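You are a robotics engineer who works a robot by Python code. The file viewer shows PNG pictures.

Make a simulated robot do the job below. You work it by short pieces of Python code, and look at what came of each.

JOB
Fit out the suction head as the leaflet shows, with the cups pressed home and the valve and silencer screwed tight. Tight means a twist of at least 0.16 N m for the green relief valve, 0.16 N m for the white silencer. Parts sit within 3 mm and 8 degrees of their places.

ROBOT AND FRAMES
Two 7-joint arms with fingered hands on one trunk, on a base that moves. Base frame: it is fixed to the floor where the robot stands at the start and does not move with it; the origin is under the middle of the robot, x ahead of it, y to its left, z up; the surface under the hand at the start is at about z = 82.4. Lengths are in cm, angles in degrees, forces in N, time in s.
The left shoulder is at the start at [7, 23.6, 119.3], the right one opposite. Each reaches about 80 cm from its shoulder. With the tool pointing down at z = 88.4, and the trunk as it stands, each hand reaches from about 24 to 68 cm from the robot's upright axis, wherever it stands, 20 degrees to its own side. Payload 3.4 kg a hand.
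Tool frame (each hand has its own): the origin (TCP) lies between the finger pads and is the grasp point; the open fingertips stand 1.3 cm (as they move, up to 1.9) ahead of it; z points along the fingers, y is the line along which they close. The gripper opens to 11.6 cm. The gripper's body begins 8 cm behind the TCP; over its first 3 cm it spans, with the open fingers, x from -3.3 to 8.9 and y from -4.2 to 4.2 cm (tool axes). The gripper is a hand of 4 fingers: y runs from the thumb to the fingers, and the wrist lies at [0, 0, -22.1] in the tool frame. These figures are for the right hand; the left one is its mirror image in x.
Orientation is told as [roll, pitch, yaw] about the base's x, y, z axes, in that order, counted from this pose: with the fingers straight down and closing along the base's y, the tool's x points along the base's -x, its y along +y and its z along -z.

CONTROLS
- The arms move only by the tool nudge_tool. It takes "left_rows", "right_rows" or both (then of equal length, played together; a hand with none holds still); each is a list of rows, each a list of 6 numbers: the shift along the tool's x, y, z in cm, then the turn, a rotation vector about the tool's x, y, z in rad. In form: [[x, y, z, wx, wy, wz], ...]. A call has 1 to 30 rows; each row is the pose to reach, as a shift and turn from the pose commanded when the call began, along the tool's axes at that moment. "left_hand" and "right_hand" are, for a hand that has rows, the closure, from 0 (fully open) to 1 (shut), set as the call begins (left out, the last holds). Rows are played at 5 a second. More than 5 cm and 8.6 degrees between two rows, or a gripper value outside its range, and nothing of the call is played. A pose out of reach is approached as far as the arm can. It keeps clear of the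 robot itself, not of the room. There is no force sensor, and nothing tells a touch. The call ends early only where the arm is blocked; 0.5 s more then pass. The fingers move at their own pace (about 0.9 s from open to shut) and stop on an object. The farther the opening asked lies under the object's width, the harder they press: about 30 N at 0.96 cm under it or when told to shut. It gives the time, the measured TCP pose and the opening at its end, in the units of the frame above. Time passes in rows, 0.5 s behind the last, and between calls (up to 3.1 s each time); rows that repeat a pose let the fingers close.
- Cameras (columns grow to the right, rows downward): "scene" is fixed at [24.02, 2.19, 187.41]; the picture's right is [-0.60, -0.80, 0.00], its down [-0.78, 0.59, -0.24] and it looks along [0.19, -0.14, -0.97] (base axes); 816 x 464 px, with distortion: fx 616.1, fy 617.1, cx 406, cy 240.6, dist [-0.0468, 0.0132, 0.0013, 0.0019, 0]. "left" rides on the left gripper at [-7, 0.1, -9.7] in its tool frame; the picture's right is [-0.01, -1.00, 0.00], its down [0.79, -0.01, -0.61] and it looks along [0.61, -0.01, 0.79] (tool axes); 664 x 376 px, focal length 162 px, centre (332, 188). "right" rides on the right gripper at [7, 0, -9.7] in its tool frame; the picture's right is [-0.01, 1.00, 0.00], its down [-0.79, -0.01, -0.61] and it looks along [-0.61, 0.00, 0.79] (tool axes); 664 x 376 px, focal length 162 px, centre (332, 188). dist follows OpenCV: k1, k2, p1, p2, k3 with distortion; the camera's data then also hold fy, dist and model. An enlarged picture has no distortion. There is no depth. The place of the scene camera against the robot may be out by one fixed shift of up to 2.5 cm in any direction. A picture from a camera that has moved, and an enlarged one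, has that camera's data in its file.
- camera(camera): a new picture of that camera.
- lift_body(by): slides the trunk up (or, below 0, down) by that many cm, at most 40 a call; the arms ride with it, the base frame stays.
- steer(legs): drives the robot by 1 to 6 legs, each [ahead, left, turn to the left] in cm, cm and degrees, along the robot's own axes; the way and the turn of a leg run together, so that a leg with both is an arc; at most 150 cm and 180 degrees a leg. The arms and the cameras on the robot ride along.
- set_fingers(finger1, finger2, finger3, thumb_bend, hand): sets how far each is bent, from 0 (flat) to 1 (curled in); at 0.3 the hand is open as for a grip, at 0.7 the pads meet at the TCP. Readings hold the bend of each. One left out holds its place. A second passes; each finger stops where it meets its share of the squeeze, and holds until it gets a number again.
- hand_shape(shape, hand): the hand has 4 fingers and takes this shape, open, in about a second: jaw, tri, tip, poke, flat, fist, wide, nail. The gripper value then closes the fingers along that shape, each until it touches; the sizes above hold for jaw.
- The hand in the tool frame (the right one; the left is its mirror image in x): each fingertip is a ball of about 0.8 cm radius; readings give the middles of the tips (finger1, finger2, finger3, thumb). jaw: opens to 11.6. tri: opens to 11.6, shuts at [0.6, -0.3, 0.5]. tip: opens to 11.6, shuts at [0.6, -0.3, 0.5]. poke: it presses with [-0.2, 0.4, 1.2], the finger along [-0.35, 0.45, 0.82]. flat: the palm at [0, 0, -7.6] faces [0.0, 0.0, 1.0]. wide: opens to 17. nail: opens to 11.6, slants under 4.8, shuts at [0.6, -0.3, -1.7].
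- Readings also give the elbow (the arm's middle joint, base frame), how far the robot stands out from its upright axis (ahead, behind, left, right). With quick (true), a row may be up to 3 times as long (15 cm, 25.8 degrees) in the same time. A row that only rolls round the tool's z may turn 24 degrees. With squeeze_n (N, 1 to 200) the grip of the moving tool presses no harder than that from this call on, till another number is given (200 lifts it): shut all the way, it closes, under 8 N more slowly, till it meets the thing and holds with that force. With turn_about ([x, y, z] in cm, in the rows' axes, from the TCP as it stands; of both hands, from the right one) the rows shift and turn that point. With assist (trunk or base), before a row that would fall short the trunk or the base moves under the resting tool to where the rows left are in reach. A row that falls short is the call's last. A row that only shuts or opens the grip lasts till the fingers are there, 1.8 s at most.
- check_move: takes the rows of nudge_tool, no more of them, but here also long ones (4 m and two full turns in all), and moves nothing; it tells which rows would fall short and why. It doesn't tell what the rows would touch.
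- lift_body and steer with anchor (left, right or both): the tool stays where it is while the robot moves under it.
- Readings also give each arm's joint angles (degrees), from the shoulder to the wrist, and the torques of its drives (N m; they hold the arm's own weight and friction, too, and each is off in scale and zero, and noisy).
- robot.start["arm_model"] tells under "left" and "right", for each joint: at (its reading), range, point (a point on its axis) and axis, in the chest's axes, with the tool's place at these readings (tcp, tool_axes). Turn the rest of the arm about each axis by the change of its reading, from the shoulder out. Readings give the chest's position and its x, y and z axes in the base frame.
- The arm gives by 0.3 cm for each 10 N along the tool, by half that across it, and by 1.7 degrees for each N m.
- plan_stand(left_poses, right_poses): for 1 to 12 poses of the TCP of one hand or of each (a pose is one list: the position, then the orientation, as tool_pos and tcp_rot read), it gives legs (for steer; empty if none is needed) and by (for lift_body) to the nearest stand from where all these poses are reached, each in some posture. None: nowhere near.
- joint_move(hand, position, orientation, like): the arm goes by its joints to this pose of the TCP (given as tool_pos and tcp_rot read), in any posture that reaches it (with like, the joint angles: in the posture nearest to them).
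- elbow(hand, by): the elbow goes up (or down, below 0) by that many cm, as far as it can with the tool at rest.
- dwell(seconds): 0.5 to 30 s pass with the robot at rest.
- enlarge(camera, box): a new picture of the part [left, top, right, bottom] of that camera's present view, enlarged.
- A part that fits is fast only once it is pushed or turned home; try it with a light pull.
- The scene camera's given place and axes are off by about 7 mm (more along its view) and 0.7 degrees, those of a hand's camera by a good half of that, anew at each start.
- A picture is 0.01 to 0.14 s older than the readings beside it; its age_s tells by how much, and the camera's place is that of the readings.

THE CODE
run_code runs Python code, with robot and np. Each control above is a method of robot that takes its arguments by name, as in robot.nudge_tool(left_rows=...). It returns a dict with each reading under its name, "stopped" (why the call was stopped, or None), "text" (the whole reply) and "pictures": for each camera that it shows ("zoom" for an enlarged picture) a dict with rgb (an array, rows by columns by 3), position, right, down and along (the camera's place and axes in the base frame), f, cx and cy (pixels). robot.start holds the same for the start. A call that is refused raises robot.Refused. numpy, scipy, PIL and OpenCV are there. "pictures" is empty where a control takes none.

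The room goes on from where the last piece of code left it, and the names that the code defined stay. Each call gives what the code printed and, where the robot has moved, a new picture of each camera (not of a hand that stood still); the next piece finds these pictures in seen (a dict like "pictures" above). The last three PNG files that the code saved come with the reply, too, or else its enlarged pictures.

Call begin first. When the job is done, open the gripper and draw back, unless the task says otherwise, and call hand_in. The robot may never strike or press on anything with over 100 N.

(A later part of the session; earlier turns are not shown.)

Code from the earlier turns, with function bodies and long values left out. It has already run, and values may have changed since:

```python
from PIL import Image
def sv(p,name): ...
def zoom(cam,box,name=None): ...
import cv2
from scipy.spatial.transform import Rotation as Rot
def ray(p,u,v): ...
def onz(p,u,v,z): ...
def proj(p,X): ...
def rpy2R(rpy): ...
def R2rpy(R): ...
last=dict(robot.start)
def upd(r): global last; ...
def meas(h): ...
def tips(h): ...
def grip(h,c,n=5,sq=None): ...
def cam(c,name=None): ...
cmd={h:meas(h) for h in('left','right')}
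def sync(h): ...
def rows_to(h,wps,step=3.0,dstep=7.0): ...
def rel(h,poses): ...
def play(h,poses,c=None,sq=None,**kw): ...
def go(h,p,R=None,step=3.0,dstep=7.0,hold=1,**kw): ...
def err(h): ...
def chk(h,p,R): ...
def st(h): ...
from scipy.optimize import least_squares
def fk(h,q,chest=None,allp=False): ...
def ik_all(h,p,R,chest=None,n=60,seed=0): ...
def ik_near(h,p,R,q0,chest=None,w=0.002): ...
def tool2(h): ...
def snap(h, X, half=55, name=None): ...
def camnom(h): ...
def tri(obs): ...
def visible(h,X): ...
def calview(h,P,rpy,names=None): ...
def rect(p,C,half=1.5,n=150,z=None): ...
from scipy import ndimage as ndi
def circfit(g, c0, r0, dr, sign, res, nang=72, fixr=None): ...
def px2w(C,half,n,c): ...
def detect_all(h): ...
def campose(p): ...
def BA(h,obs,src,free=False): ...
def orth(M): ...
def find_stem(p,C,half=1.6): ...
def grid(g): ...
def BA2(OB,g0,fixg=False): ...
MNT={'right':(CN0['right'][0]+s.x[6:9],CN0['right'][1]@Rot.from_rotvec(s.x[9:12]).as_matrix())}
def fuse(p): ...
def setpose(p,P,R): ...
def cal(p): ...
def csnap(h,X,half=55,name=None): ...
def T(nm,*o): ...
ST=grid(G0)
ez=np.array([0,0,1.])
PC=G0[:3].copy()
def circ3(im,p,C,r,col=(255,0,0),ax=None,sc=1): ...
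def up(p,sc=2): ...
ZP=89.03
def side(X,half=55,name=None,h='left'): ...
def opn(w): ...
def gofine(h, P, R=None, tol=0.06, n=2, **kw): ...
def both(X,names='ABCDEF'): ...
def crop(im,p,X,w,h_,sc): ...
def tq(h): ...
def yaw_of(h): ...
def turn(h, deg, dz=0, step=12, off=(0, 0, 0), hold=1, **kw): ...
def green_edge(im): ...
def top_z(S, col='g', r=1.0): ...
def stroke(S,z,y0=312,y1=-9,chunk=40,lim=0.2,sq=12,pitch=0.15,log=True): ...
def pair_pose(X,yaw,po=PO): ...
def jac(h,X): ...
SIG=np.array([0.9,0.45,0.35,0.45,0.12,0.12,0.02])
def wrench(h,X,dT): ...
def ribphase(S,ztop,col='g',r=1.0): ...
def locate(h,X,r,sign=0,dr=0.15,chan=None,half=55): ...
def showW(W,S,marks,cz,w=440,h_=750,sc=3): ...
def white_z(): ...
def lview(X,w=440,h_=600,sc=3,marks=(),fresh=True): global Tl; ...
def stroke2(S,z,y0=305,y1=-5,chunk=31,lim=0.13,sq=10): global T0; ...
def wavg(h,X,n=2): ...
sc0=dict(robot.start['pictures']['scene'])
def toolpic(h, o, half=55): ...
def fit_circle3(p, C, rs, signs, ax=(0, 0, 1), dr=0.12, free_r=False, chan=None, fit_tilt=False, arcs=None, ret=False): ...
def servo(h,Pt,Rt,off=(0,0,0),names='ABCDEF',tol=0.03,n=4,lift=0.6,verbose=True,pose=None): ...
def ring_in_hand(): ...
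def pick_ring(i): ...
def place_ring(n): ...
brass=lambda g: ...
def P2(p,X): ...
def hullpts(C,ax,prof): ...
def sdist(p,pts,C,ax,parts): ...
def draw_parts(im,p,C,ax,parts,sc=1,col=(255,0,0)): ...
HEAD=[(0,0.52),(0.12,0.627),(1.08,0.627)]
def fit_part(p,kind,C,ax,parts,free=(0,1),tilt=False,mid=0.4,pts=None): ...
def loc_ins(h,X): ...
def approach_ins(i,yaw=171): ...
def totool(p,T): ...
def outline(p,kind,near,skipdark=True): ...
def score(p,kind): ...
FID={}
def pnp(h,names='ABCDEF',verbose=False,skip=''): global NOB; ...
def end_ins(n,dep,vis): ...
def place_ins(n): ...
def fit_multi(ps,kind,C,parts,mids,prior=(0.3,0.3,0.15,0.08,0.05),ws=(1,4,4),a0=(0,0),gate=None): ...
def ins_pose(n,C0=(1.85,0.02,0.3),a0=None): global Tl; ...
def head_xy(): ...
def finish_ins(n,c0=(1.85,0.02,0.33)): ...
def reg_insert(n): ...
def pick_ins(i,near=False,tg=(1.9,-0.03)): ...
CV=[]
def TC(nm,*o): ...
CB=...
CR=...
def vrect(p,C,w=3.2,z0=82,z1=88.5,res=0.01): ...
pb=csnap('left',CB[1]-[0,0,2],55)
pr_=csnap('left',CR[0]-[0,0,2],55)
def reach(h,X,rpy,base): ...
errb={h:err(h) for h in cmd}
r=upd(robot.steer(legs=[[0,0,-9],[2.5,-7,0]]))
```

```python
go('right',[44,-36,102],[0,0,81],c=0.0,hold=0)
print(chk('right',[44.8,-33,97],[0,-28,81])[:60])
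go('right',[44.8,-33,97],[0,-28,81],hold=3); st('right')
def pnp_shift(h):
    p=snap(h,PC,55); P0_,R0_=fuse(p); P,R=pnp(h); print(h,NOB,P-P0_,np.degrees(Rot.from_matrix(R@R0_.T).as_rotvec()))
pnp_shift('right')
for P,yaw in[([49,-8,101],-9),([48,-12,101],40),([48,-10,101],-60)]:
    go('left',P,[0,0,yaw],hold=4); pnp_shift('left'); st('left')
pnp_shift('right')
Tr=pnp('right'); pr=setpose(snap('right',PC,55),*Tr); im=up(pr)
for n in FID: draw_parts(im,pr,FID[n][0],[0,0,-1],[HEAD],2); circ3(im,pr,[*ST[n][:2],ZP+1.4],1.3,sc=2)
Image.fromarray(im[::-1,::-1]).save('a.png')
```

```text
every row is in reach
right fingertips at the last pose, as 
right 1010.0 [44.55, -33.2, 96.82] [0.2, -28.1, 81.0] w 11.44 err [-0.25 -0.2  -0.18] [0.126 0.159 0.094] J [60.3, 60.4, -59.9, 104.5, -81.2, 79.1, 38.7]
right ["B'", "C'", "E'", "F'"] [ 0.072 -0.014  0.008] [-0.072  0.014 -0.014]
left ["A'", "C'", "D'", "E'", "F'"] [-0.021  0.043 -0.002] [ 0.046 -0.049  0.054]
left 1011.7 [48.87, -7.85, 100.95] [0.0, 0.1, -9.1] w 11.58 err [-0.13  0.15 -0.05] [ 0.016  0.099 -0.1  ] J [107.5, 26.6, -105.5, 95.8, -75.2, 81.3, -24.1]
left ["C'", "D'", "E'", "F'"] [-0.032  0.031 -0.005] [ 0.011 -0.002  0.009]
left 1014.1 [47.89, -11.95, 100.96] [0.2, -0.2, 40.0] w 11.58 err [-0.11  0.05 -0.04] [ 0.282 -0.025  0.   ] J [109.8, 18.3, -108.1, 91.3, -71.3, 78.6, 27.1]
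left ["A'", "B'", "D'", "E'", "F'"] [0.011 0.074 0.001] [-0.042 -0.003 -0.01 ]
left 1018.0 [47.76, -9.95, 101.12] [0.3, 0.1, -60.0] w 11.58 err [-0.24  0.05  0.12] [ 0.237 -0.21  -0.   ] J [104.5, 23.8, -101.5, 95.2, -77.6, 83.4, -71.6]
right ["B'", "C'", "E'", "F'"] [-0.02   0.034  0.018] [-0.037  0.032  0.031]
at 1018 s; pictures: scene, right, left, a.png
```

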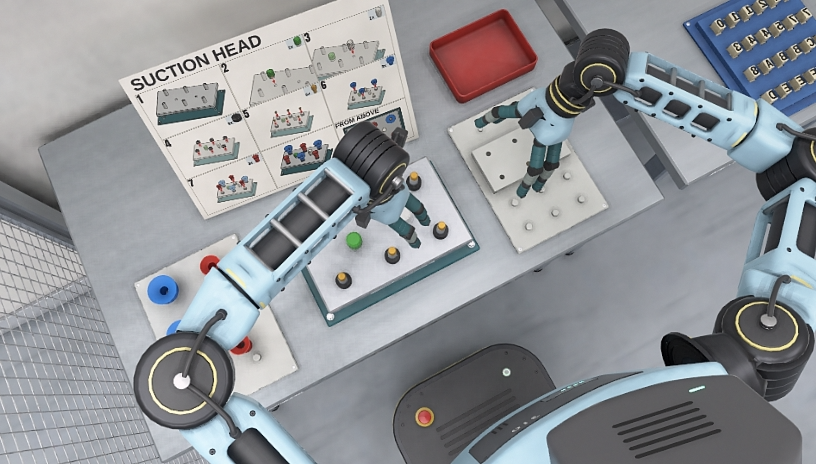

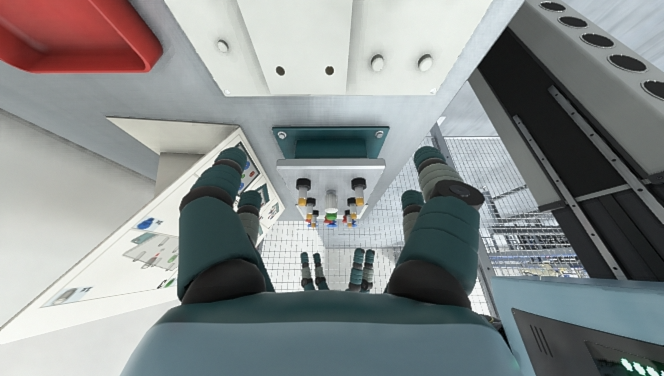

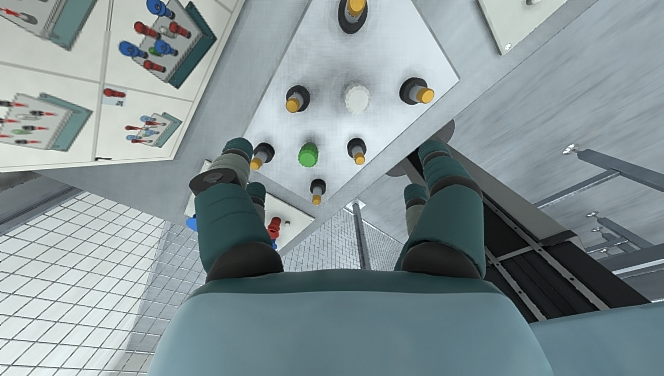

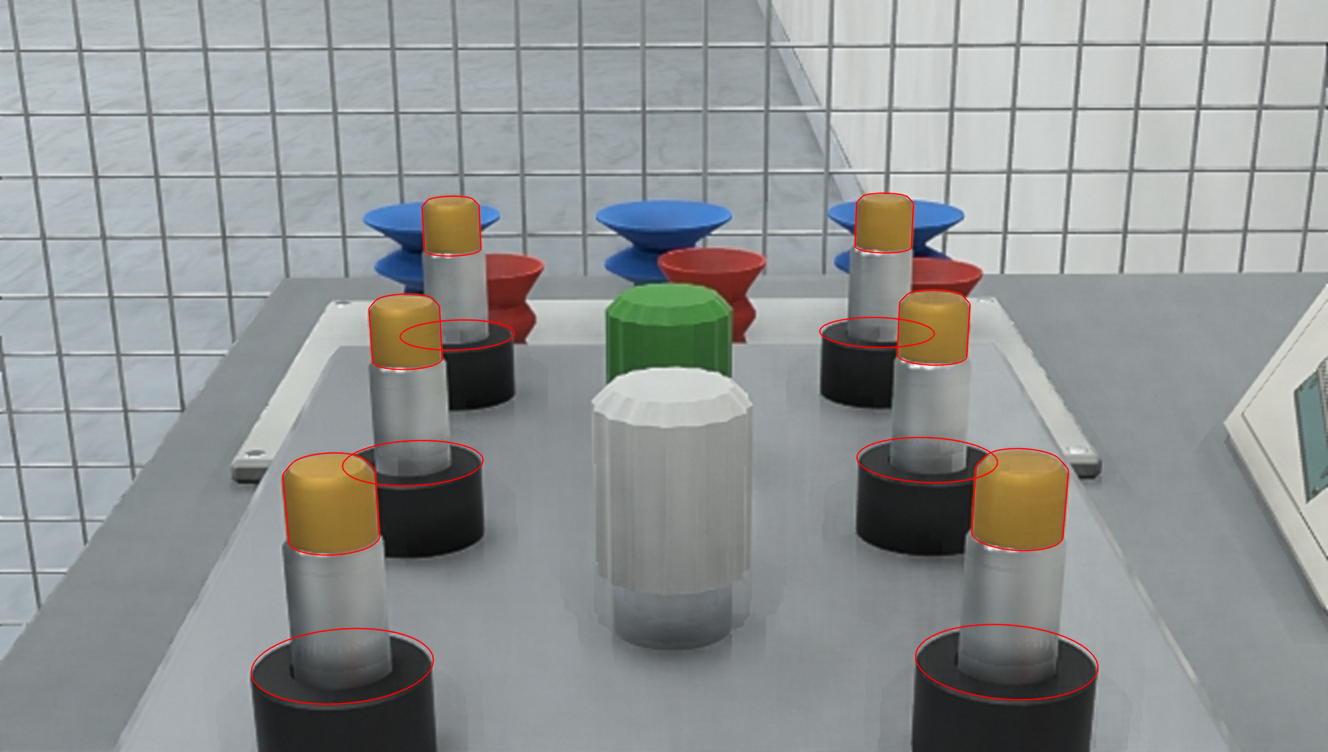

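```python
def prof(x):
    rl,sw,rw,sb,rb,sn,H=x
    return [[(0,rl),(0.08,rl),(sw,rw)],[(sw,rw),(sb-.04,rb),(sb+.04,rb),(sn,1.2)],[(sn-.1,1.2),(H,1.2)]]
def outline(p,kind,near,skipdark=True):
    g,th=score(p,kind); g0=cv2.GaussianBlur(g,(0,0),0.7); g=cv2.resize(g0,None,fx=3,fy=3,interpolation=cv2.INTER_LINEAR)
    m=(g>th).astype('u1'); cs,_=cv2.findContours(m,cv2.RETR_EXTERNAL,cv2.CHAIN_APPROX_NONE)
    cs=[c for c in cs if len(c)>60]
    if not cs: return np.zeros((0,2))
    c=max(cs,key=lambda c:cv2.pointPolygonTest(c,(float(near[0]*3+1),float(near[1]*3+1)),True))
    pts=(c[::3 if len(c)<1500 else 6,0,:]-1)/3.; H,W_=p['rgb'].shape[:2]
    pts=pts[(pts[:,0]>1)&(pts[:,0]<W_-2)&(pts[:,1]>1)&(pts[:,1]<H-2)]
    if not len(pts): return pts
    gb=cv2.GaussianBlur(g0,(0,0),1.5); S=lambda im,q:ndi.map_coordinates(im,[q[:,1],q[:,0]],order=1,mode='nearest')
    nn=-np.c_[S(np.gradient(gb,axis=1),pts),S(np.gradient(gb,axis=0),pts)]; nn/=np.linalg.norm(nn,axis=1)[:,None]+1e-9
    f=cv2.GaussianBlur(p['rgb'].astype('f4'),(0,0),0.8); o=np.stack([S(f[...,k],pts+4*nn) for k in range(3)],1)
    keep=~(((o[:,1]-o[:,0])/(o.sum(1)+15)>0.075))
    if kind!='brass': keep&=(o.max(1)-o.min(1))/(o.sum(1)+15)<0.12
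    if skipdark and p['h']=='left' and kind=='brass': keep&=o.mean(1)>70
    keep=~ndi.binary_dilation(~keep,iterations=2)
    return pts[keep]
def score(p,kind):
    f=p['rgb'].astype('f4'); s=f.sum(2)+30
    if kind=='brass': return (f[...,0]-f[...,2])/s,0.085
    if kind=='red': return (f[...,0]-f[...,1])/s,0.12
    if kind=='blue': return (f[...,2]-f[...,1])/s,0.08
PROF={}; ims=[]
for kind,X,ps,x0 in[('blue',CB[1],[pb]+CV,[2.5,1.2,1.2,1.8,2.2,2.5,4.35]),('red',CR[0],[pr_,CV[0],CV[1],CV[3]],[1.8,1.2,1.1,1.8,1.5,2.5,4.35])]:
    X=np.array([X[0],X[1],87.08]); pts=[outline(p,kind,proj(p,X-[0,0,.5])) for p in ps]
    def f(x): return np.concatenate([sdist(p,q,x[:3]+np.r_[x[10+2*k:12+2*k],0],[0,0,-1],prof(x[3:10])) for k,(p,q) in enumerate(zip(ps,pts))]+[x[10:]/0.06*5,(x[3:10]-x0)/0.1])
    s=least_squares(f,[*X,*x0]+[0]*2*len(ps),loss='cauchy',f_scale=1.5,x_scale=0.1); print(kind,s.x[:10],np.median(np.abs(s.fun)))
    PROF[kind]=s.x[3:10]; im=up(ps[0],2); draw_parts(im,ps[0],s.x[:3]+np.r_[s.x[10:12],0],[0,0,-1],prof(s.x[3:10]),2,(255,255,0)); ims.append(crop(im,ps[0],X-[0,0,2],660,752,2)[::-1,::-1])
Image.fromarray(np.hstack(ims)).save('a.png')
```

```text
blue [54.177 26.791 87.277  2.492  1.2    1.2    1.841  2.201  2.523  4.426] 0.17645201724455717
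red [61.253 16.55  87.152  1.815  1.2    1.1    1.849  1.514  2.527  4.47 ] 0.37129481827298605
at 1018 s; pictures: a.png
```

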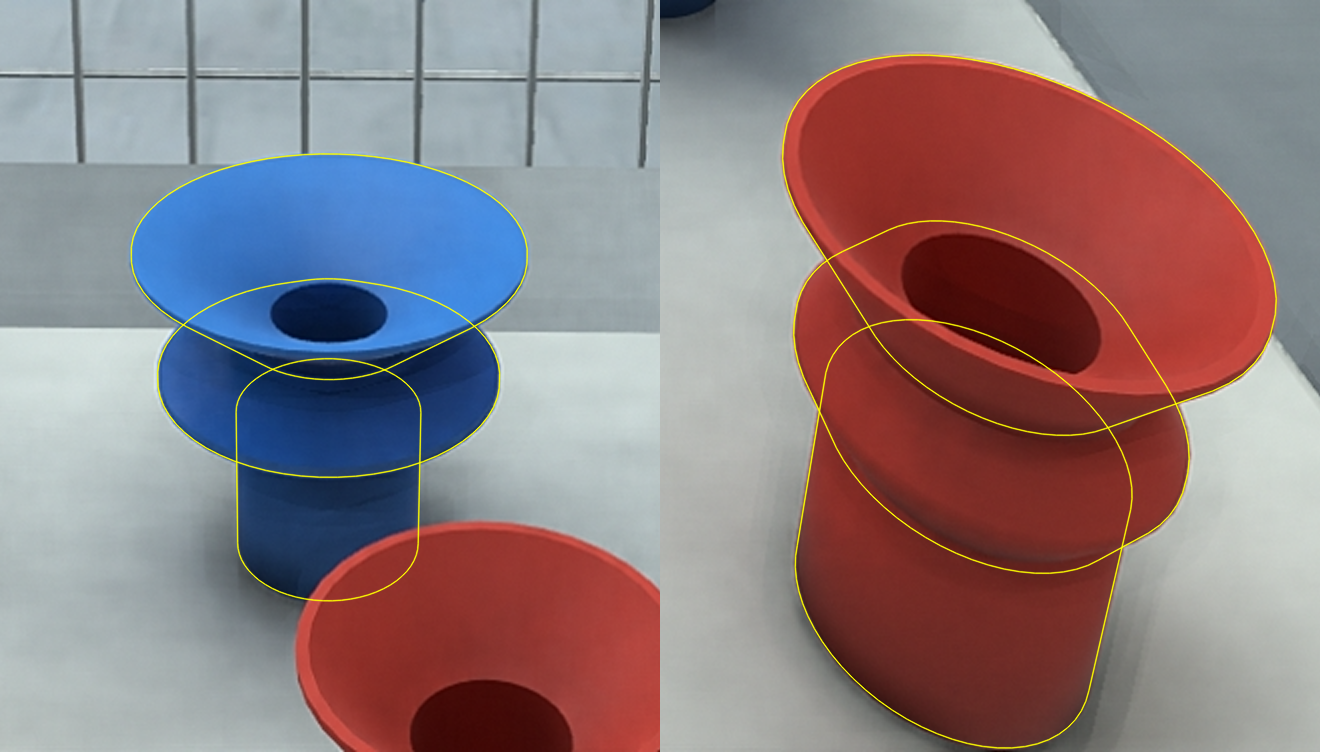

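```python
PARTS={'blue':prof([2.495,1.2,1.2,1.84,2.2,2.52,4.43]),'red':prof([1.81,1.2,1.1,1.85,1.51,2.52,4.43])}
ZC=87.2
def loc_cup(kind,X):
    h='left'; p=csnap(h,X-[0,0,.8],70); C,a,q=fit_part(p,kind,X,[0,0,-1],PARTS[kind]); P,R=p['T']
    return C,R.T@(C-P),q,p
def approach_cup(kind,X,w,zt,yaw=-9):
    h='left'; X=np.array([X[0],X[1],ZC]); R=rpy2R([0,0,yaw])
    go(h,[cmd[h][0][0],cmd[h][0][1],102],hold=0)
    go(h,[X[0],X[1],100],R,hold=0,c=opn(w)); go(h,[X[0],X[1],89.3],step=2,hold=3)
    for k in range(4):
        C,lo,q,p=loc_cup(kind,X); d=p['T'][1]@np.r_[lo[:2],0]; print(' loc',C,lo,q)
        assert q>0.4 and np.linalg.norm(d)<0.7
        dz=zt-p['T'][0][2]
        if k>0 and np.linalg.norm(d)<0.12 and abs(dz)<0.12 or k==3: break
        go(h,cmd[h][0]+[d[0]*.9,d[1]*.9,0],hold=0)
        go(h,cmd[h][0]+[0,0,dz],step=0.6,hold=3)
    im=up(p); draw_parts(im,p,C,[0,0,-1],PARTS[kind],2,(255,255,0)); return im
im=approach_cup('blue',CB[2],5.2,86.35); Image.fromarray(im).save('a.png'); st('left')
```

```text
loc [45.779 28.194 87.2  ] [-0.569 -0.094  2.182] 1.0
 loc [45.763 28.076 87.2  ] [-0.01  -0.108 -0.733] 0.4418604651162791
left 1027.2 [45.75, 28.15, 86.44] [0.2, -0.1, -8.9] w 5.21 err [-0.31   0.042  0.17 ] [ 0.182 -0.13   0.1  ] J [96.2, 87.7, -117.0, 110.1, -97.5, 70.3, -66.3]
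at 1027 s; pictures: scene, left, a.png
```

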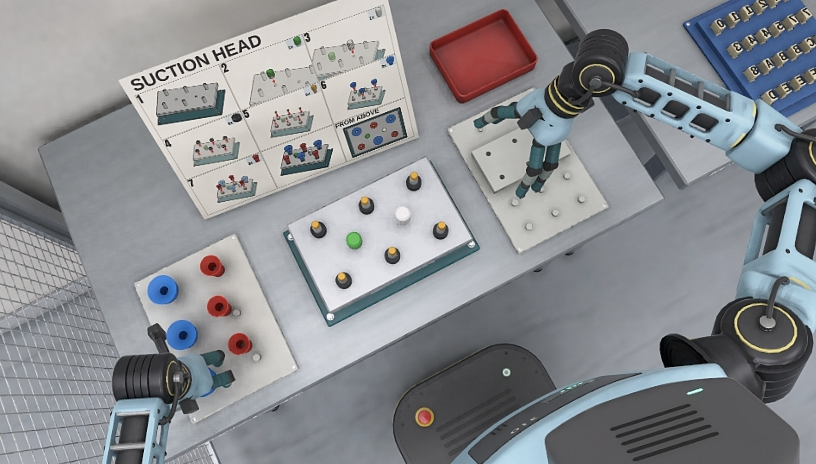

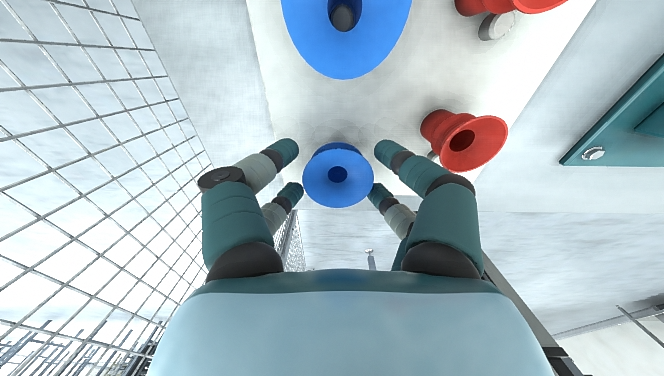

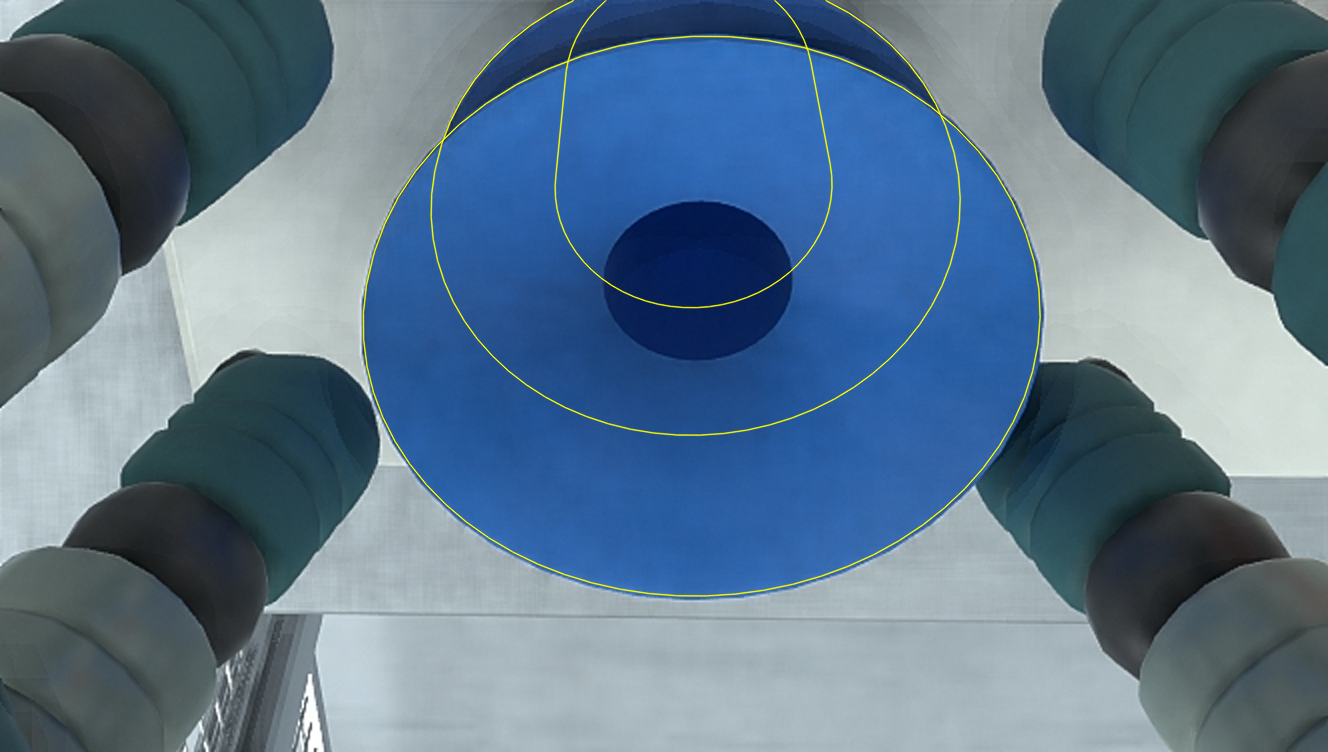

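```python
CN=dict(MNT); h='left'
go(h,cmd[h][0]+cmd[h][1]@[0,-0.07,0.1],hold=1)
grip(h,1.0,7,sq=10); print(tips(h),last['left_width'])
def cup_hand(kind,C0=(0,0,-0.85)):
    p=toolpic('left',[0,0,0],80); c,a,q=fit_multi([p],kind,C0,PARTS[kind],[0.3],prior=(0.5,0.5,0.4,0.1,0.1)); im=up(p); draw_parts(im,p,c,a,PARTS[kind],2,(255,255,0))
    return c,a,q,im
c,a,q,i1=cup_hand('blue'); print(c,np.degrees(a[:2]),q)
T0=tq(h)
go(h,cmd[h][0]+[0,0,1.8],step=0.3,hold=2); print(tips(h),wrench(h,meas(h)[0],tq(h)-T0))
c,a,q,i2=cup_hand('blue'); print(c,np.degrees(a[:2]),q)
Image.fromarray(np.vstack([i1,i2])).resize((900,1020)).save('a.png')
```

```text
[[-1.89  1.69  0.41]
 [ 1.89  1.8   0.4 ]
 [ 1.89 -1.67  0.4 ]
 [-1.79 -1.71  0.43]] 2.13
[-0.019  0.043 -0.873] [ 1.32  -0.277] [0.84]
[[-1.89  1.69  0.41]
 [ 1.89  1.8   0.4 ]
 [ 1.89 -1.67  0.4 ]
 [-1.94 -1.66  0.32]] [-0.303 -0.034  0.777  0.011]
[ 0.006  0.058 -0.884] [ 0.19  -0.304] [0.92]
at 1032 s; pictures: scene, left, a.png
```

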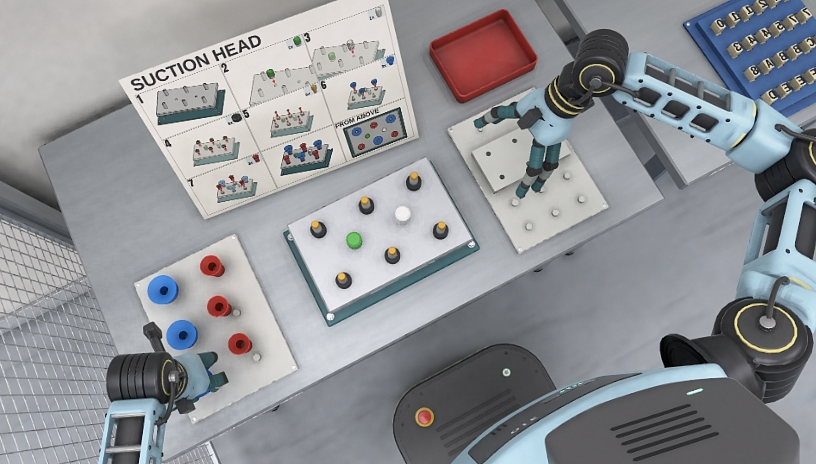

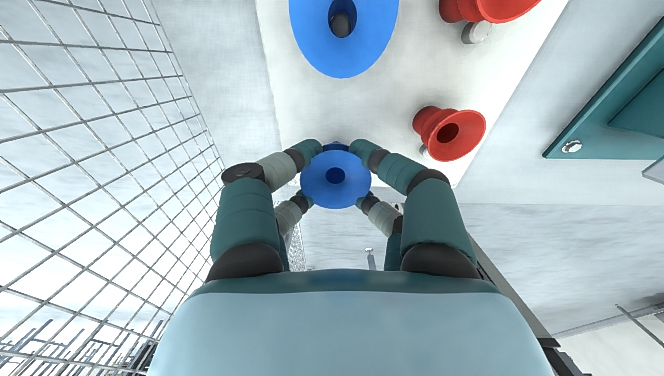

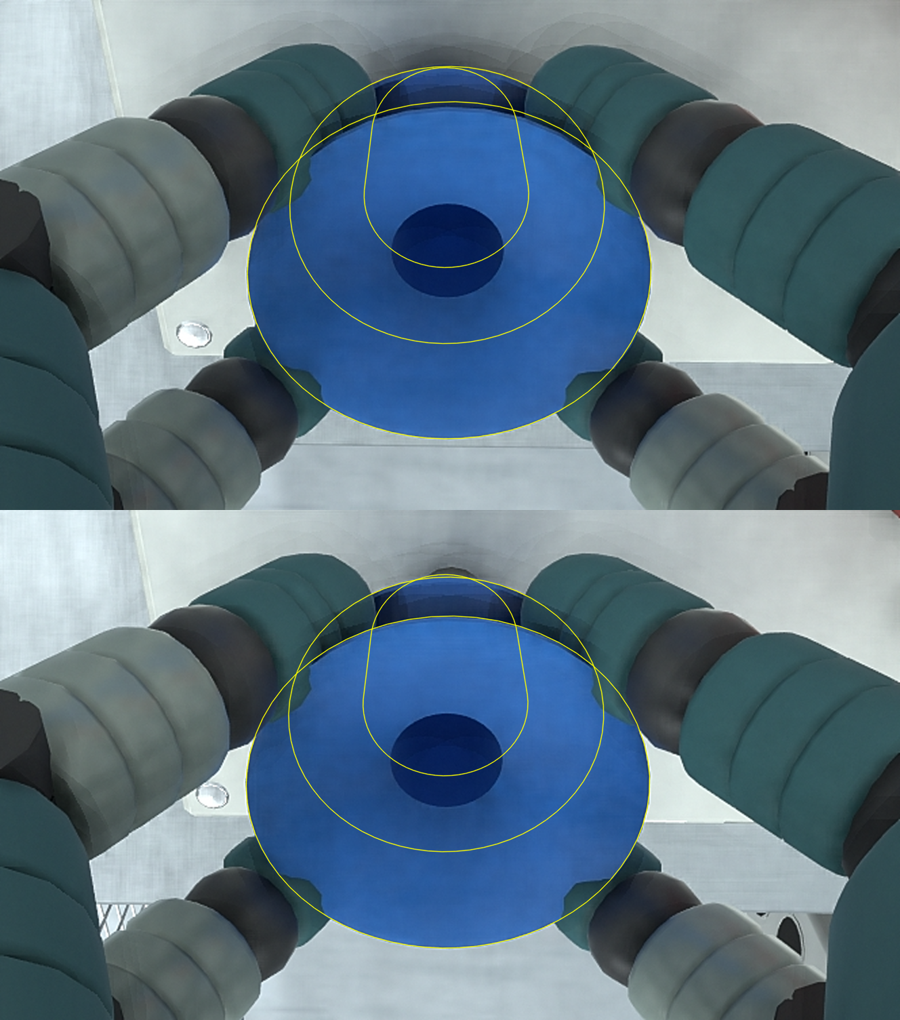

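```python
def rview(X,w=440,h_=600,sc=3,marks=(),draw=None):
    Tr=pnp('right'); pr=setpose(snap('right',X,55),*Tr); im=up(pr,sc)
    for m in marks: circ3(im,pr,*m,sc=sc)
    if draw: draw_parts(im,pr,*draw,sc,(255,255,0))
    return np.ascontiguousarray(crop(im,pr,X,w,h_,sc)[::-1,::-1])
def cup_pose(kind,C0=(0,0,-0.85)):
    Tl=pnp('left'); nl=list(NOB); Tr=pnp('right'); nr=list(NOB)
    pl=toolpic('left',[0,0,0],80); X=Tl[0]+Tl[1]@[0,0,2.0]; pr=totool(setpose(snap('right',X,55),*Tr),Tl)
    c,a,q=fit_multi([pl],kind,C0,PARTS[kind],[0.3],prior=(0.5,0.5,0.2,0.05,0.05))
    c,a,q=fit_multi([pl,pr],kind,c,PARTS[kind],[0.3,3.5],a0=a[:2],gate=0.25,prior=(0.1,0.1,0.1,0.03,0.02),ws=(1,2))
    i1=up(pl,1); draw_parts(i1,pl,c,a,PARTS[kind],1,(255,255,0)); i2=up(pr,2); draw_parts(i2,pr,c,a,PARTS[kind],2,(255,255,0))
    i1=cv2.resize(crop(i1,pl,c+a*0.5,330,376,1),(439,500))
    print('  landmarks',nl,nr)
    return c,a,q,np.hstack([i1,crop(i2,pr,c+a*3.3,440,500,2)[::-1,::-1]]),Tl
def carry_cup(n,zb=3.55):
    h='left'
    go(h,[cmd[h][0][0],cmd[h][0][1],101.3],step=2,hold=0)
    go(h,[ST[n][0],ST[n][1],101.3],step=2.5,hold=0)
    go(h,[ST[n][0],ST[n][1],93.5+zb+0.7],step=1,hold=3)
carry_cup('C'); st('left')
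c,a,q,vis,Tl=cup_pose('blue'); print(c,np.degrees(a[:2]),q,c+a*4.43,Tl[0]+Tl[1]@(c+a*4.43)-FID['C'][0])
Image.fromarray(vis).save('a.png')
```

```text
left 1041.8 [51.5, -19.1, 97.78] [0.2, -0.1, -9.0] w 2.05 err [-0.205  0.245  0.03 ] [ 0.182 -0.13   0.   ] J [95.0, 2.2, -97.6, 65.3, -82.7, 85.4, -27.5]
  landmarks ["A'", "B'", "D'"] ["C'", "D'", "E'", "F'"]
[ 0.011  0.038 -0.875] [ 0.341 -0.189] [0.81, 0.72] [0.037 0.023 3.555] [-0.226  0.334  0.751]
at 1042 s; pictures: scene, left, a.png
```

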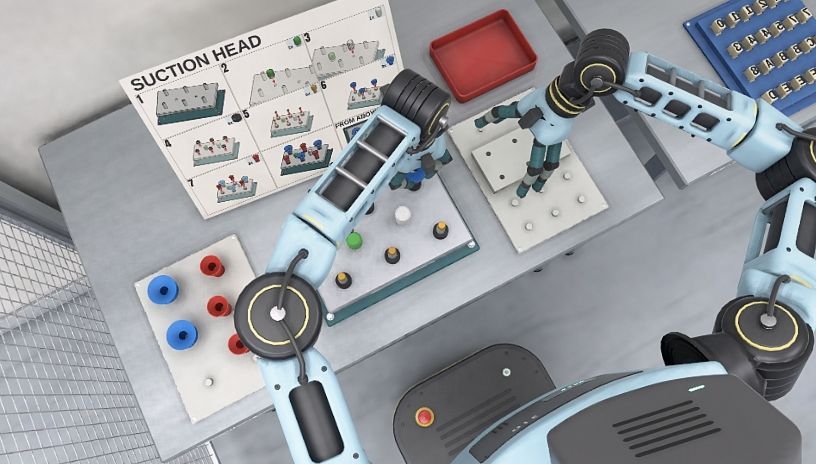

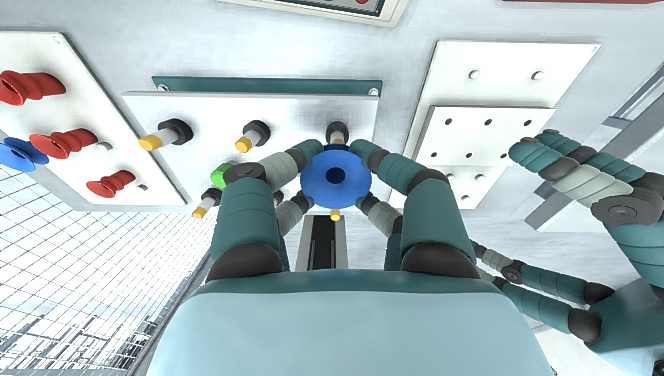

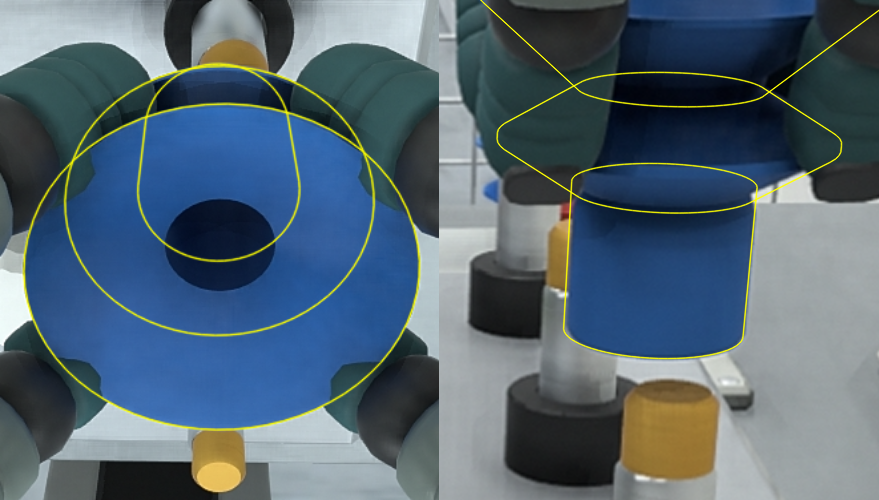

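```python
n='C'; base=c+a*4.43
def tgt(n,z): return np.array([*(0.7*ST[n]+0.3*FID[n][0])[:2],z])
e=tgt(n,93.85)-(Tl[0]+Tl[1]@base); go(h,cmd[h][0]+e,step=0.3,hold=2)
P,R,e=servo(h,tgt(n,93.85),[0,0,-9],base,tol=0.05,n=5); T0=tq(h)
ims=[rview(ST[n],330,500,2)]
def stat():
    P,R=pnp('left'); w=wrench('left',P,tq('left')-T0); b=P+R@base; print('  cmd z',cmd['left'][0][2].round(2),'base',(b-[*ST[n][:2],0]).round(2),'F',w[:3].round(1),len(NOB)); return b,w
for dz in(0.7,0.6,0.5,0.5,0.4,0.3):
    go(h,cmd[h][0]-[0,0,dz],step=0.15,hold=2); b,w=stat()
    if dz in(0.7,0.4): ims.append(rview(ST[n],330,500,2))
    if w[2]<-4: break
ims.append(rview(ST[n],330,500,2))
Image.fromarray(np.hstack(ims)).save('a.png')
```

```text
servo 0 [-0.04   0.019 -0.063] [-0.2  0.2  0. ]
  cmd z 96.66 base [ 0.08 -0.08 93.18] F [-0.3 -0.2 -0. ] 3
  cmd z 96.06 base [-0.01 -0.04 92.56] F [-0.3 -0.2 -0.1] 3
  cmd z 95.56 base [-0.03 -0.07 92.11] F [-0.2 -0.2 -0. ] 3
  cmd z 95.06 base [ 0.05 -0.06 91.61] F [ 0.9 -1.5 -1.1] 3
  cmd z 94.66 base [ 0.07 -0.05 91.22] F [ 2.4 -0.7 -1.1] 3
  cmd z 94.36 base [ 0.03 -0.06 90.94] F [-0.2 -0.2  0.1] 3
at 1054 s; pictures: scene, left, a.png
```

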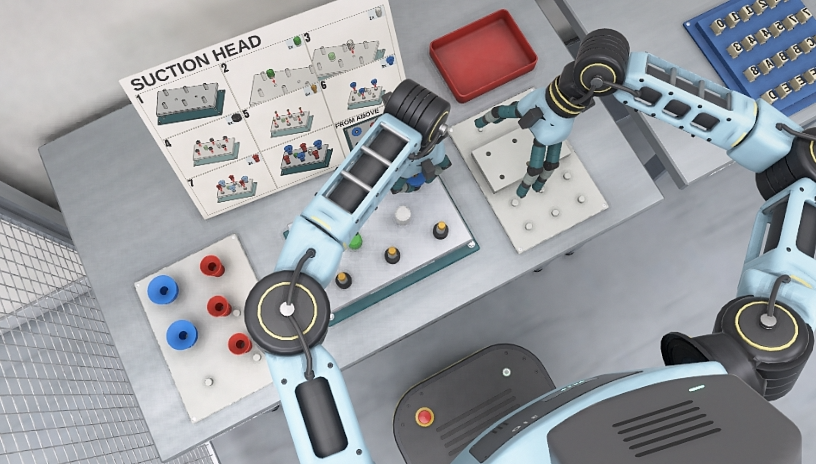

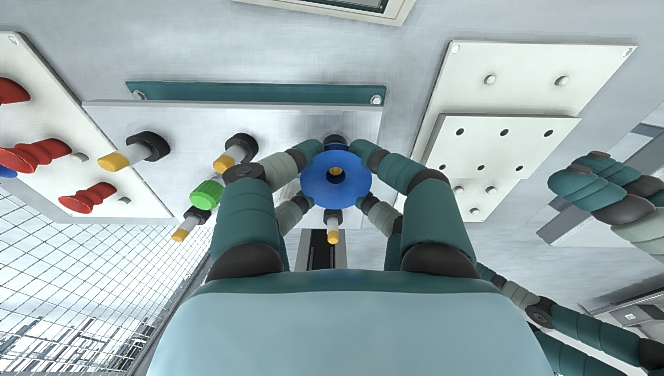

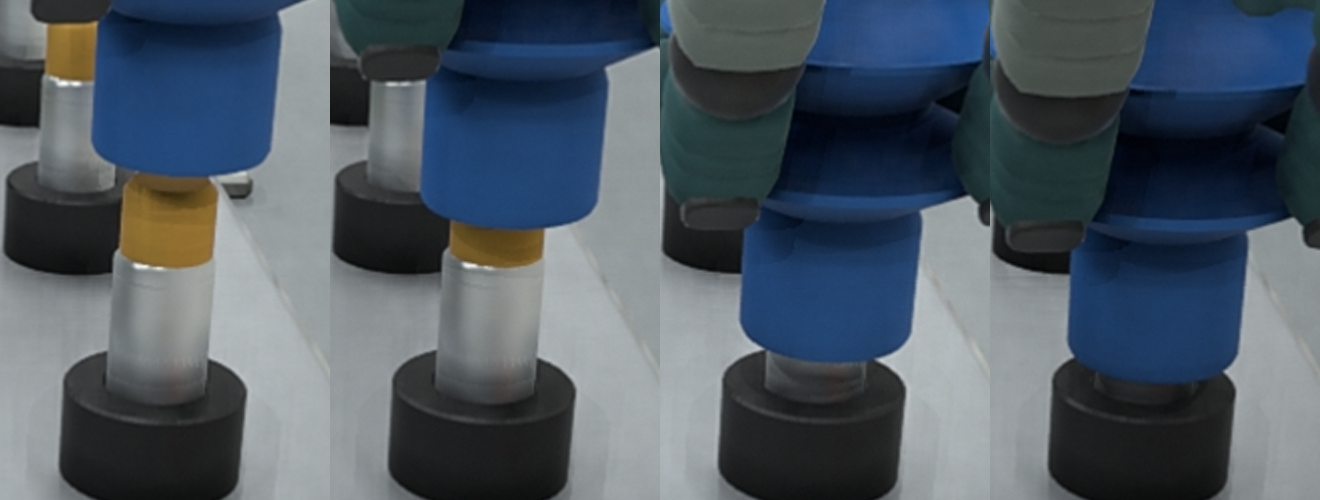

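```python
def cup_z(n,kind,z0,cam_='right'):
    T=pnp(cam_,skip=n); X=np.array([*ST[n][:2],z0+4.43]); p=setpose(snap(cam_,X-[0,0,3],55),*T)
    pts=outline(p,kind,proj(p,X-[0,0,3.6]))
    if len(pts)<10: return None,p,X
    pts=pts[np.abs(sdist(p,pts,X,[0,0,-1],PARTS[kind]))<0.4*p['f']/((X-p['position'])@p['along'])]
    t=np.cross(p['along'],ez); t/=np.linalg.norm(t); x=np.zeros(2)
    for fs in(5,1): x=least_squares(lambda x:sdist(p,pts,X+x[0]*t+x[1]*ez,[0,0,-1],PARTS[kind]),x,loss='cauchy',f_scale=fs,x_scale=.1).x
    return round(z0+x[1],3),p,X+x[0]*t+x[1]*ez
zc=90.9; ims=[]
for k in range(8):
    go(h,cmd[h][0]-[0,0,0.15],step=0.1,hold=2); b,w=stat(); zc,p,X=cup_z(n,'blue',zc); print('     cup base z',zc,tips(h)[:,1])
    if k%2: ims.append(rview(ST[n]-[0,0,1],330,500,2))
    if w[2]<-14: break
ims.append(rview(ST[n]-[0,0,1],330,500,2))
Image.fromarray(np.hstack(ims[-4:])).save('a.png')
```

```text
cmd z 94.21 base [-0.01 -0.03 90.65] F [ 0.4 -0.8 -0.4] 2
     cup base z 90.721 [ 1.56  1.7  -1.6  -1.66]
  cmd z 94.06 base [-0.02 -0.02 90.47] F [-0.3 -2.1  1.3] 3
     cup base z 90.466 [ 1.56  1.7  -1.6  -1.66]
  cmd z 93.91 base [-0.03 -0.03 90.46] F [ 0.3 -2.4 -1. ] 3
     cup base z 90.471 [ 1.7   1.7  -1.6  -1.66]
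  cmd z 93.76 base [-0.03 -0.03 90.44] F [ 0.3 -2.4 -2.9] 3
     cup base z 90.478 [ 1.7   1.7  -1.6  -1.66]
  cmd z 93.61 base [-0.03 -0.04 90.44] F [ 0.3 -2.3 -4.4] 3
     cup base z 90.47 [ 1.7   1.7  -1.6  -1.66]
  cmd z 93.46 base [-0.03 -0.04 90.43] F [ 0.3 -2.5 -6.3] 3
     cup base z 90.477 [ 1.7   1.7  -1.6  -1.66]
  cmd z 93.31 base [-0.02 -0.02 90.4 ] F [ 1.6 -1.5 -9.8] 3
     cup base z 90.448 [ 1.64  1.7  -1.61 -1.66]
  cmd z 93.16 base [-0.02 -0.03 90.39] F [  0.3  -2.4 -11.3] 3
     cup base z 90.453 [ 1.64  1.7  -1.56 -1.66]
at 1066 s; pictures: scene, left, a.png
```

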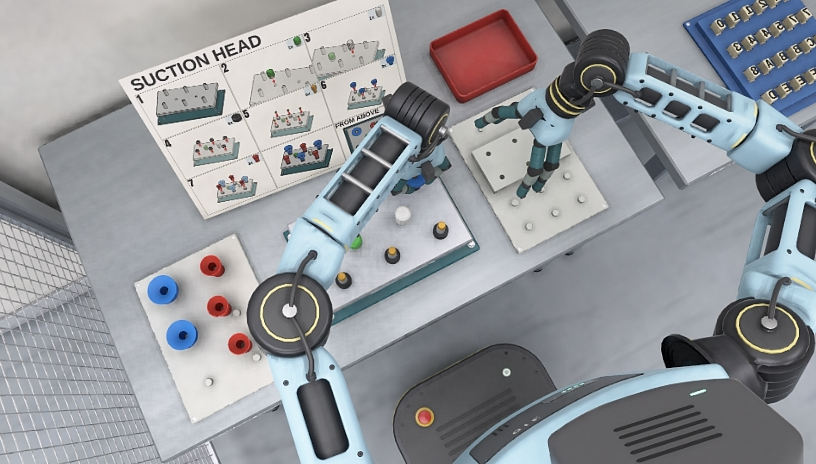

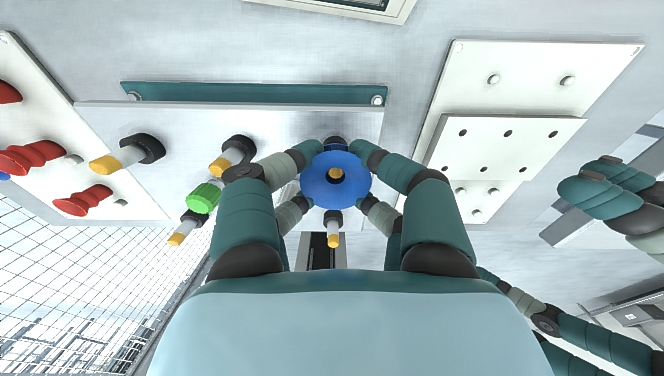

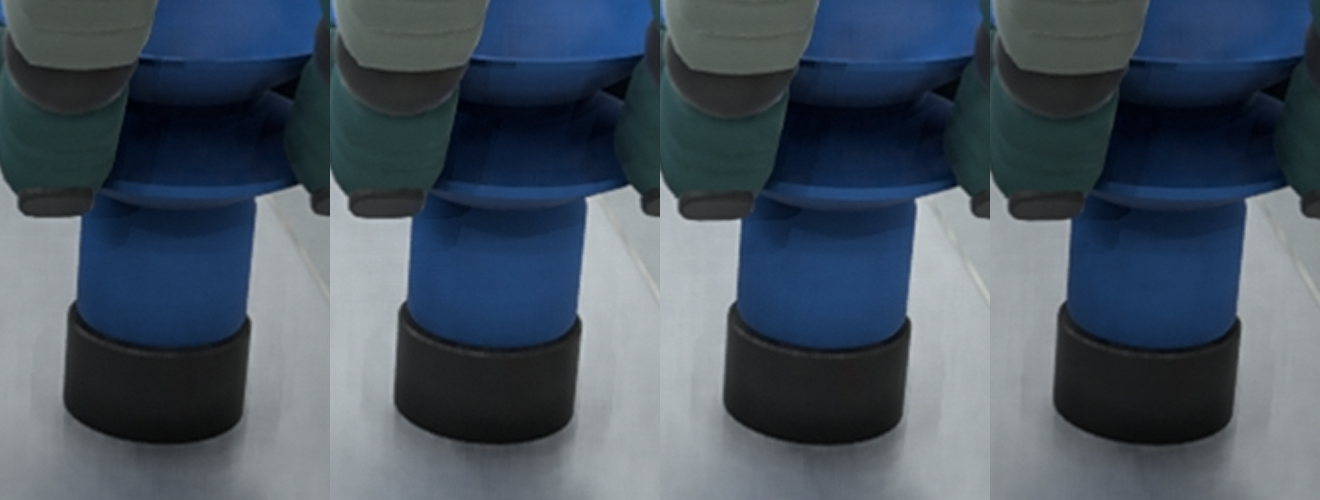

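```python
ts=[tq(h)]
for i in range(2): upd(robot.dwell(seconds=0.5)); ts.append(tq(h))
dT=np.mean(ts,0)-T0; J=jac(h,meas(h)[0]+[0,0,-3]); print(T0,dT); print(J[:3].round(3)); print('Fz per joint',dT[[0,2]]/J[2,[0,2]]); st(h); print(last['chest position'],last['chest axes'])
print(np.linalg.lstsq(J.T[:,:5]/SIG[:,None],dT/SIG,rcond=None)[0])
```

```text
[ 9.54  0.29  4.52 -1.6   0.06 -0.15  0.21] [-4.357 -1.393 -2.697  0.53   0.08  -0.483  0.04 ]
[[ 0.288  0.341 -0.049 -0.317 -0.234 -0.085  0.   ]
 [-0.045  0.391 -0.295 -0.116 -0.084  0.237 -0.   ]
 [ 0.445  0.005  0.279 -0.033 -0.001 -0.     0.   ]]
Fz per joint [-9.794 -9.658]
left 1067.3 [51.7, -19.41, 93.97] [0.2, 0.0, -9.0] w 2.1 err [-0.234  0.221  0.808] [ 0.198 -0.031  0.   ] J [91.0, 0.4, -99.7, 62.1, -84.8, 81.9, -28.8]
[1.53, -7.45, 120.13] [[0.9879, -0.1554, -0.001], [0.1554, 0.9879, 0.0006], [0.0009, -0.0007, 1.0]]
[  0.299  -3.325 -11.373   0.36   -0.039]
at 1067 s; pictures: scene
```

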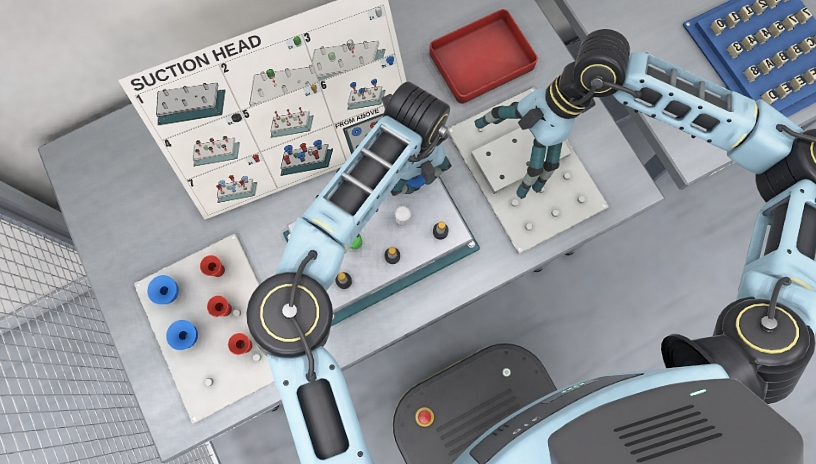

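```python
for z in(93.9,94.15,94.3,94.45):
    go(h,[cmd[h][0][0],cmd[h][0][1],z],step=0.15,hold=2); b,w=stat(); zc,p,X=cup_z(n,'blue',90.46); print('     cup base z',zc)
    if zc>90.6: break
Image.fromarray(rview(ST[n]-[0,0,1],500,500,2)).save('a.png')
```

```text
cmd z 93.9 base [-0.03 -0.02 90.42] F [ 1.4 -1.7 -0.8] 3
     cup base z 90.454
  cmd z 94.15 base [-0.03 -0.01 90.44] F [ 2.4 -0.6  4.2] 3
     cup base z 90.428
  cmd z 94.3 base [-0.04 -0.02 90.45] F [ 1.5 -1.6  6. ] 3
     cup base z 90.434
  cmd z 94.45 base [ 0.02 -0.1  90.94] F [ 1.5 -0.6  0.1] 3
     cup base z 90.91
at 1074 s; pictures: scene, left, a.png
```

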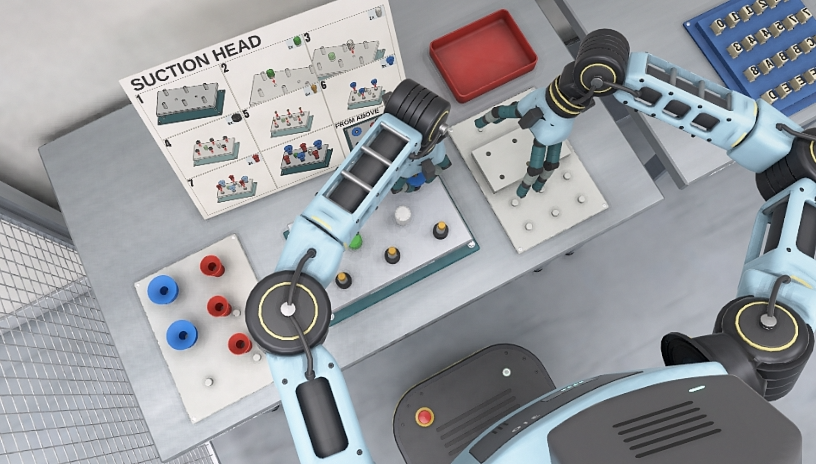

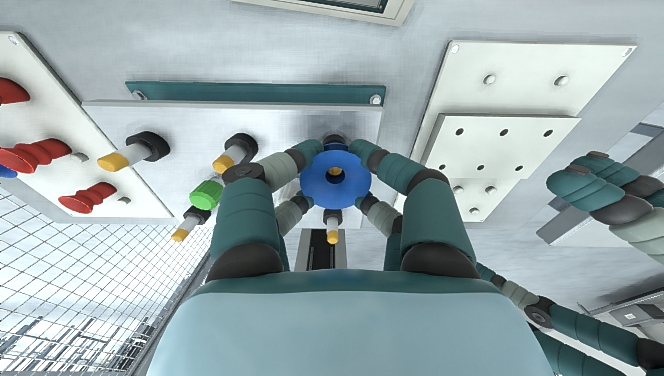

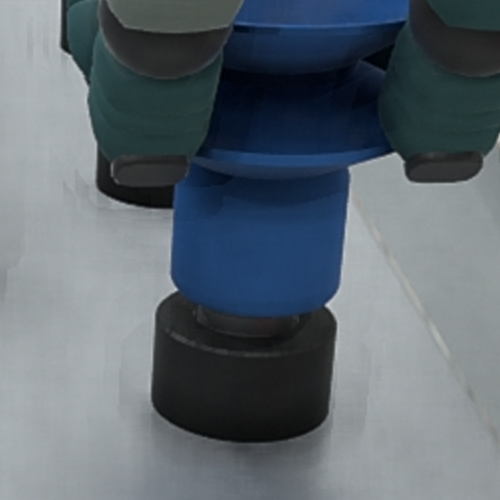

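```python
for z in(94.3,94.2,94.1,94.0,93.5,93.0,92.7):
    go(h,[cmd[h][0][0],cmd[h][0][1],z],step=0.12,hold=2); b,w=stat(); zc,p,X=cup_z(n,'blue',b[2]); print('     cup base z',zc)
    if w[2]<-19: break
for z in(93.9,94.13,93.7):
    go(h,[cmd[h][0][0],cmd[h][0][1],z],step=0.15,hold=2); b,w=stat(); zc,p,X=cup_z(n,'blue',90.46); print('     cup base z',zc)
go(h,[cmd[h][0][0]-0.03,cmd[h][0][1]+0.08,93.95],hold=1)
grip(h,opn(5.0),4); print(cup_z(n,'blue',90.46)[0],pnp(h)[0]-ST[n])
go(h,cmd[h][0]+[0,0,5],step=0.7,hold=1); zc,p,X=cup_z(n,'blue',90.46); print(zc,X-ST[n])
Image.fromarray(rview(ST[n],700,700,2,draw=(X,[0,0,-1],PARTS['blue']))).save('a.png')
```

```text
cmd z 94.3 base [ 0.01 -0.11 90.81] F [ 1.1 -1.5 -1.2] 3
     cup base z 90.784
  cmd z 94.2 base [ 0.01 -0.11 90.81] F [ 1.  -1.6 -1.1] 3
     cup base z 90.782
  cmd z 94.1 base [ 0.02 -0.05 90.63] F [-0.1 -0.2 -0.2] 3
     cup base z 90.616
  cmd z 94.0 base [-0.03 -0.04 90.44] F [-0.4 -0.3 -0.2] 3
     cup base z 90.417
  cmd z 93.5 base [ 0.05 -0.05 90.37] F [-0.2 -0.3 -7.5] 4
     cup base z 90.418
  cmd z 93.0 base [ 0.04 -0.09 90.35] F [ -0.6  -1.4 -13.8] 4
     cup base z 90.406
  cmd z 92.7 base [ 0.02 -0.08 90.33] F [ -2.2  -1.  -19.1] 3
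     cup base z 90.406
  cmd z 93.9 base [ 0.06 -0.09 90.41] F [ 1.5 -1.5  0.1] 4
     cup base z 90.425
  cmd z 94.13 base [ 0.02 -0.1  90.72] F [-0.4 -0.2 -0. ] 3
     cup base z 90.728
  cmd z 93.7 base [ 0.03 -0.09 90.38] F [ 0.5 -1.4 -3.1] 3
     cup base z 90.416
90.475 [ 0.015 -0.145  1.662]
90.484 [ 0.004 -0.001  2.484]
at 1093 s; pictures: scene, left, a.png
```

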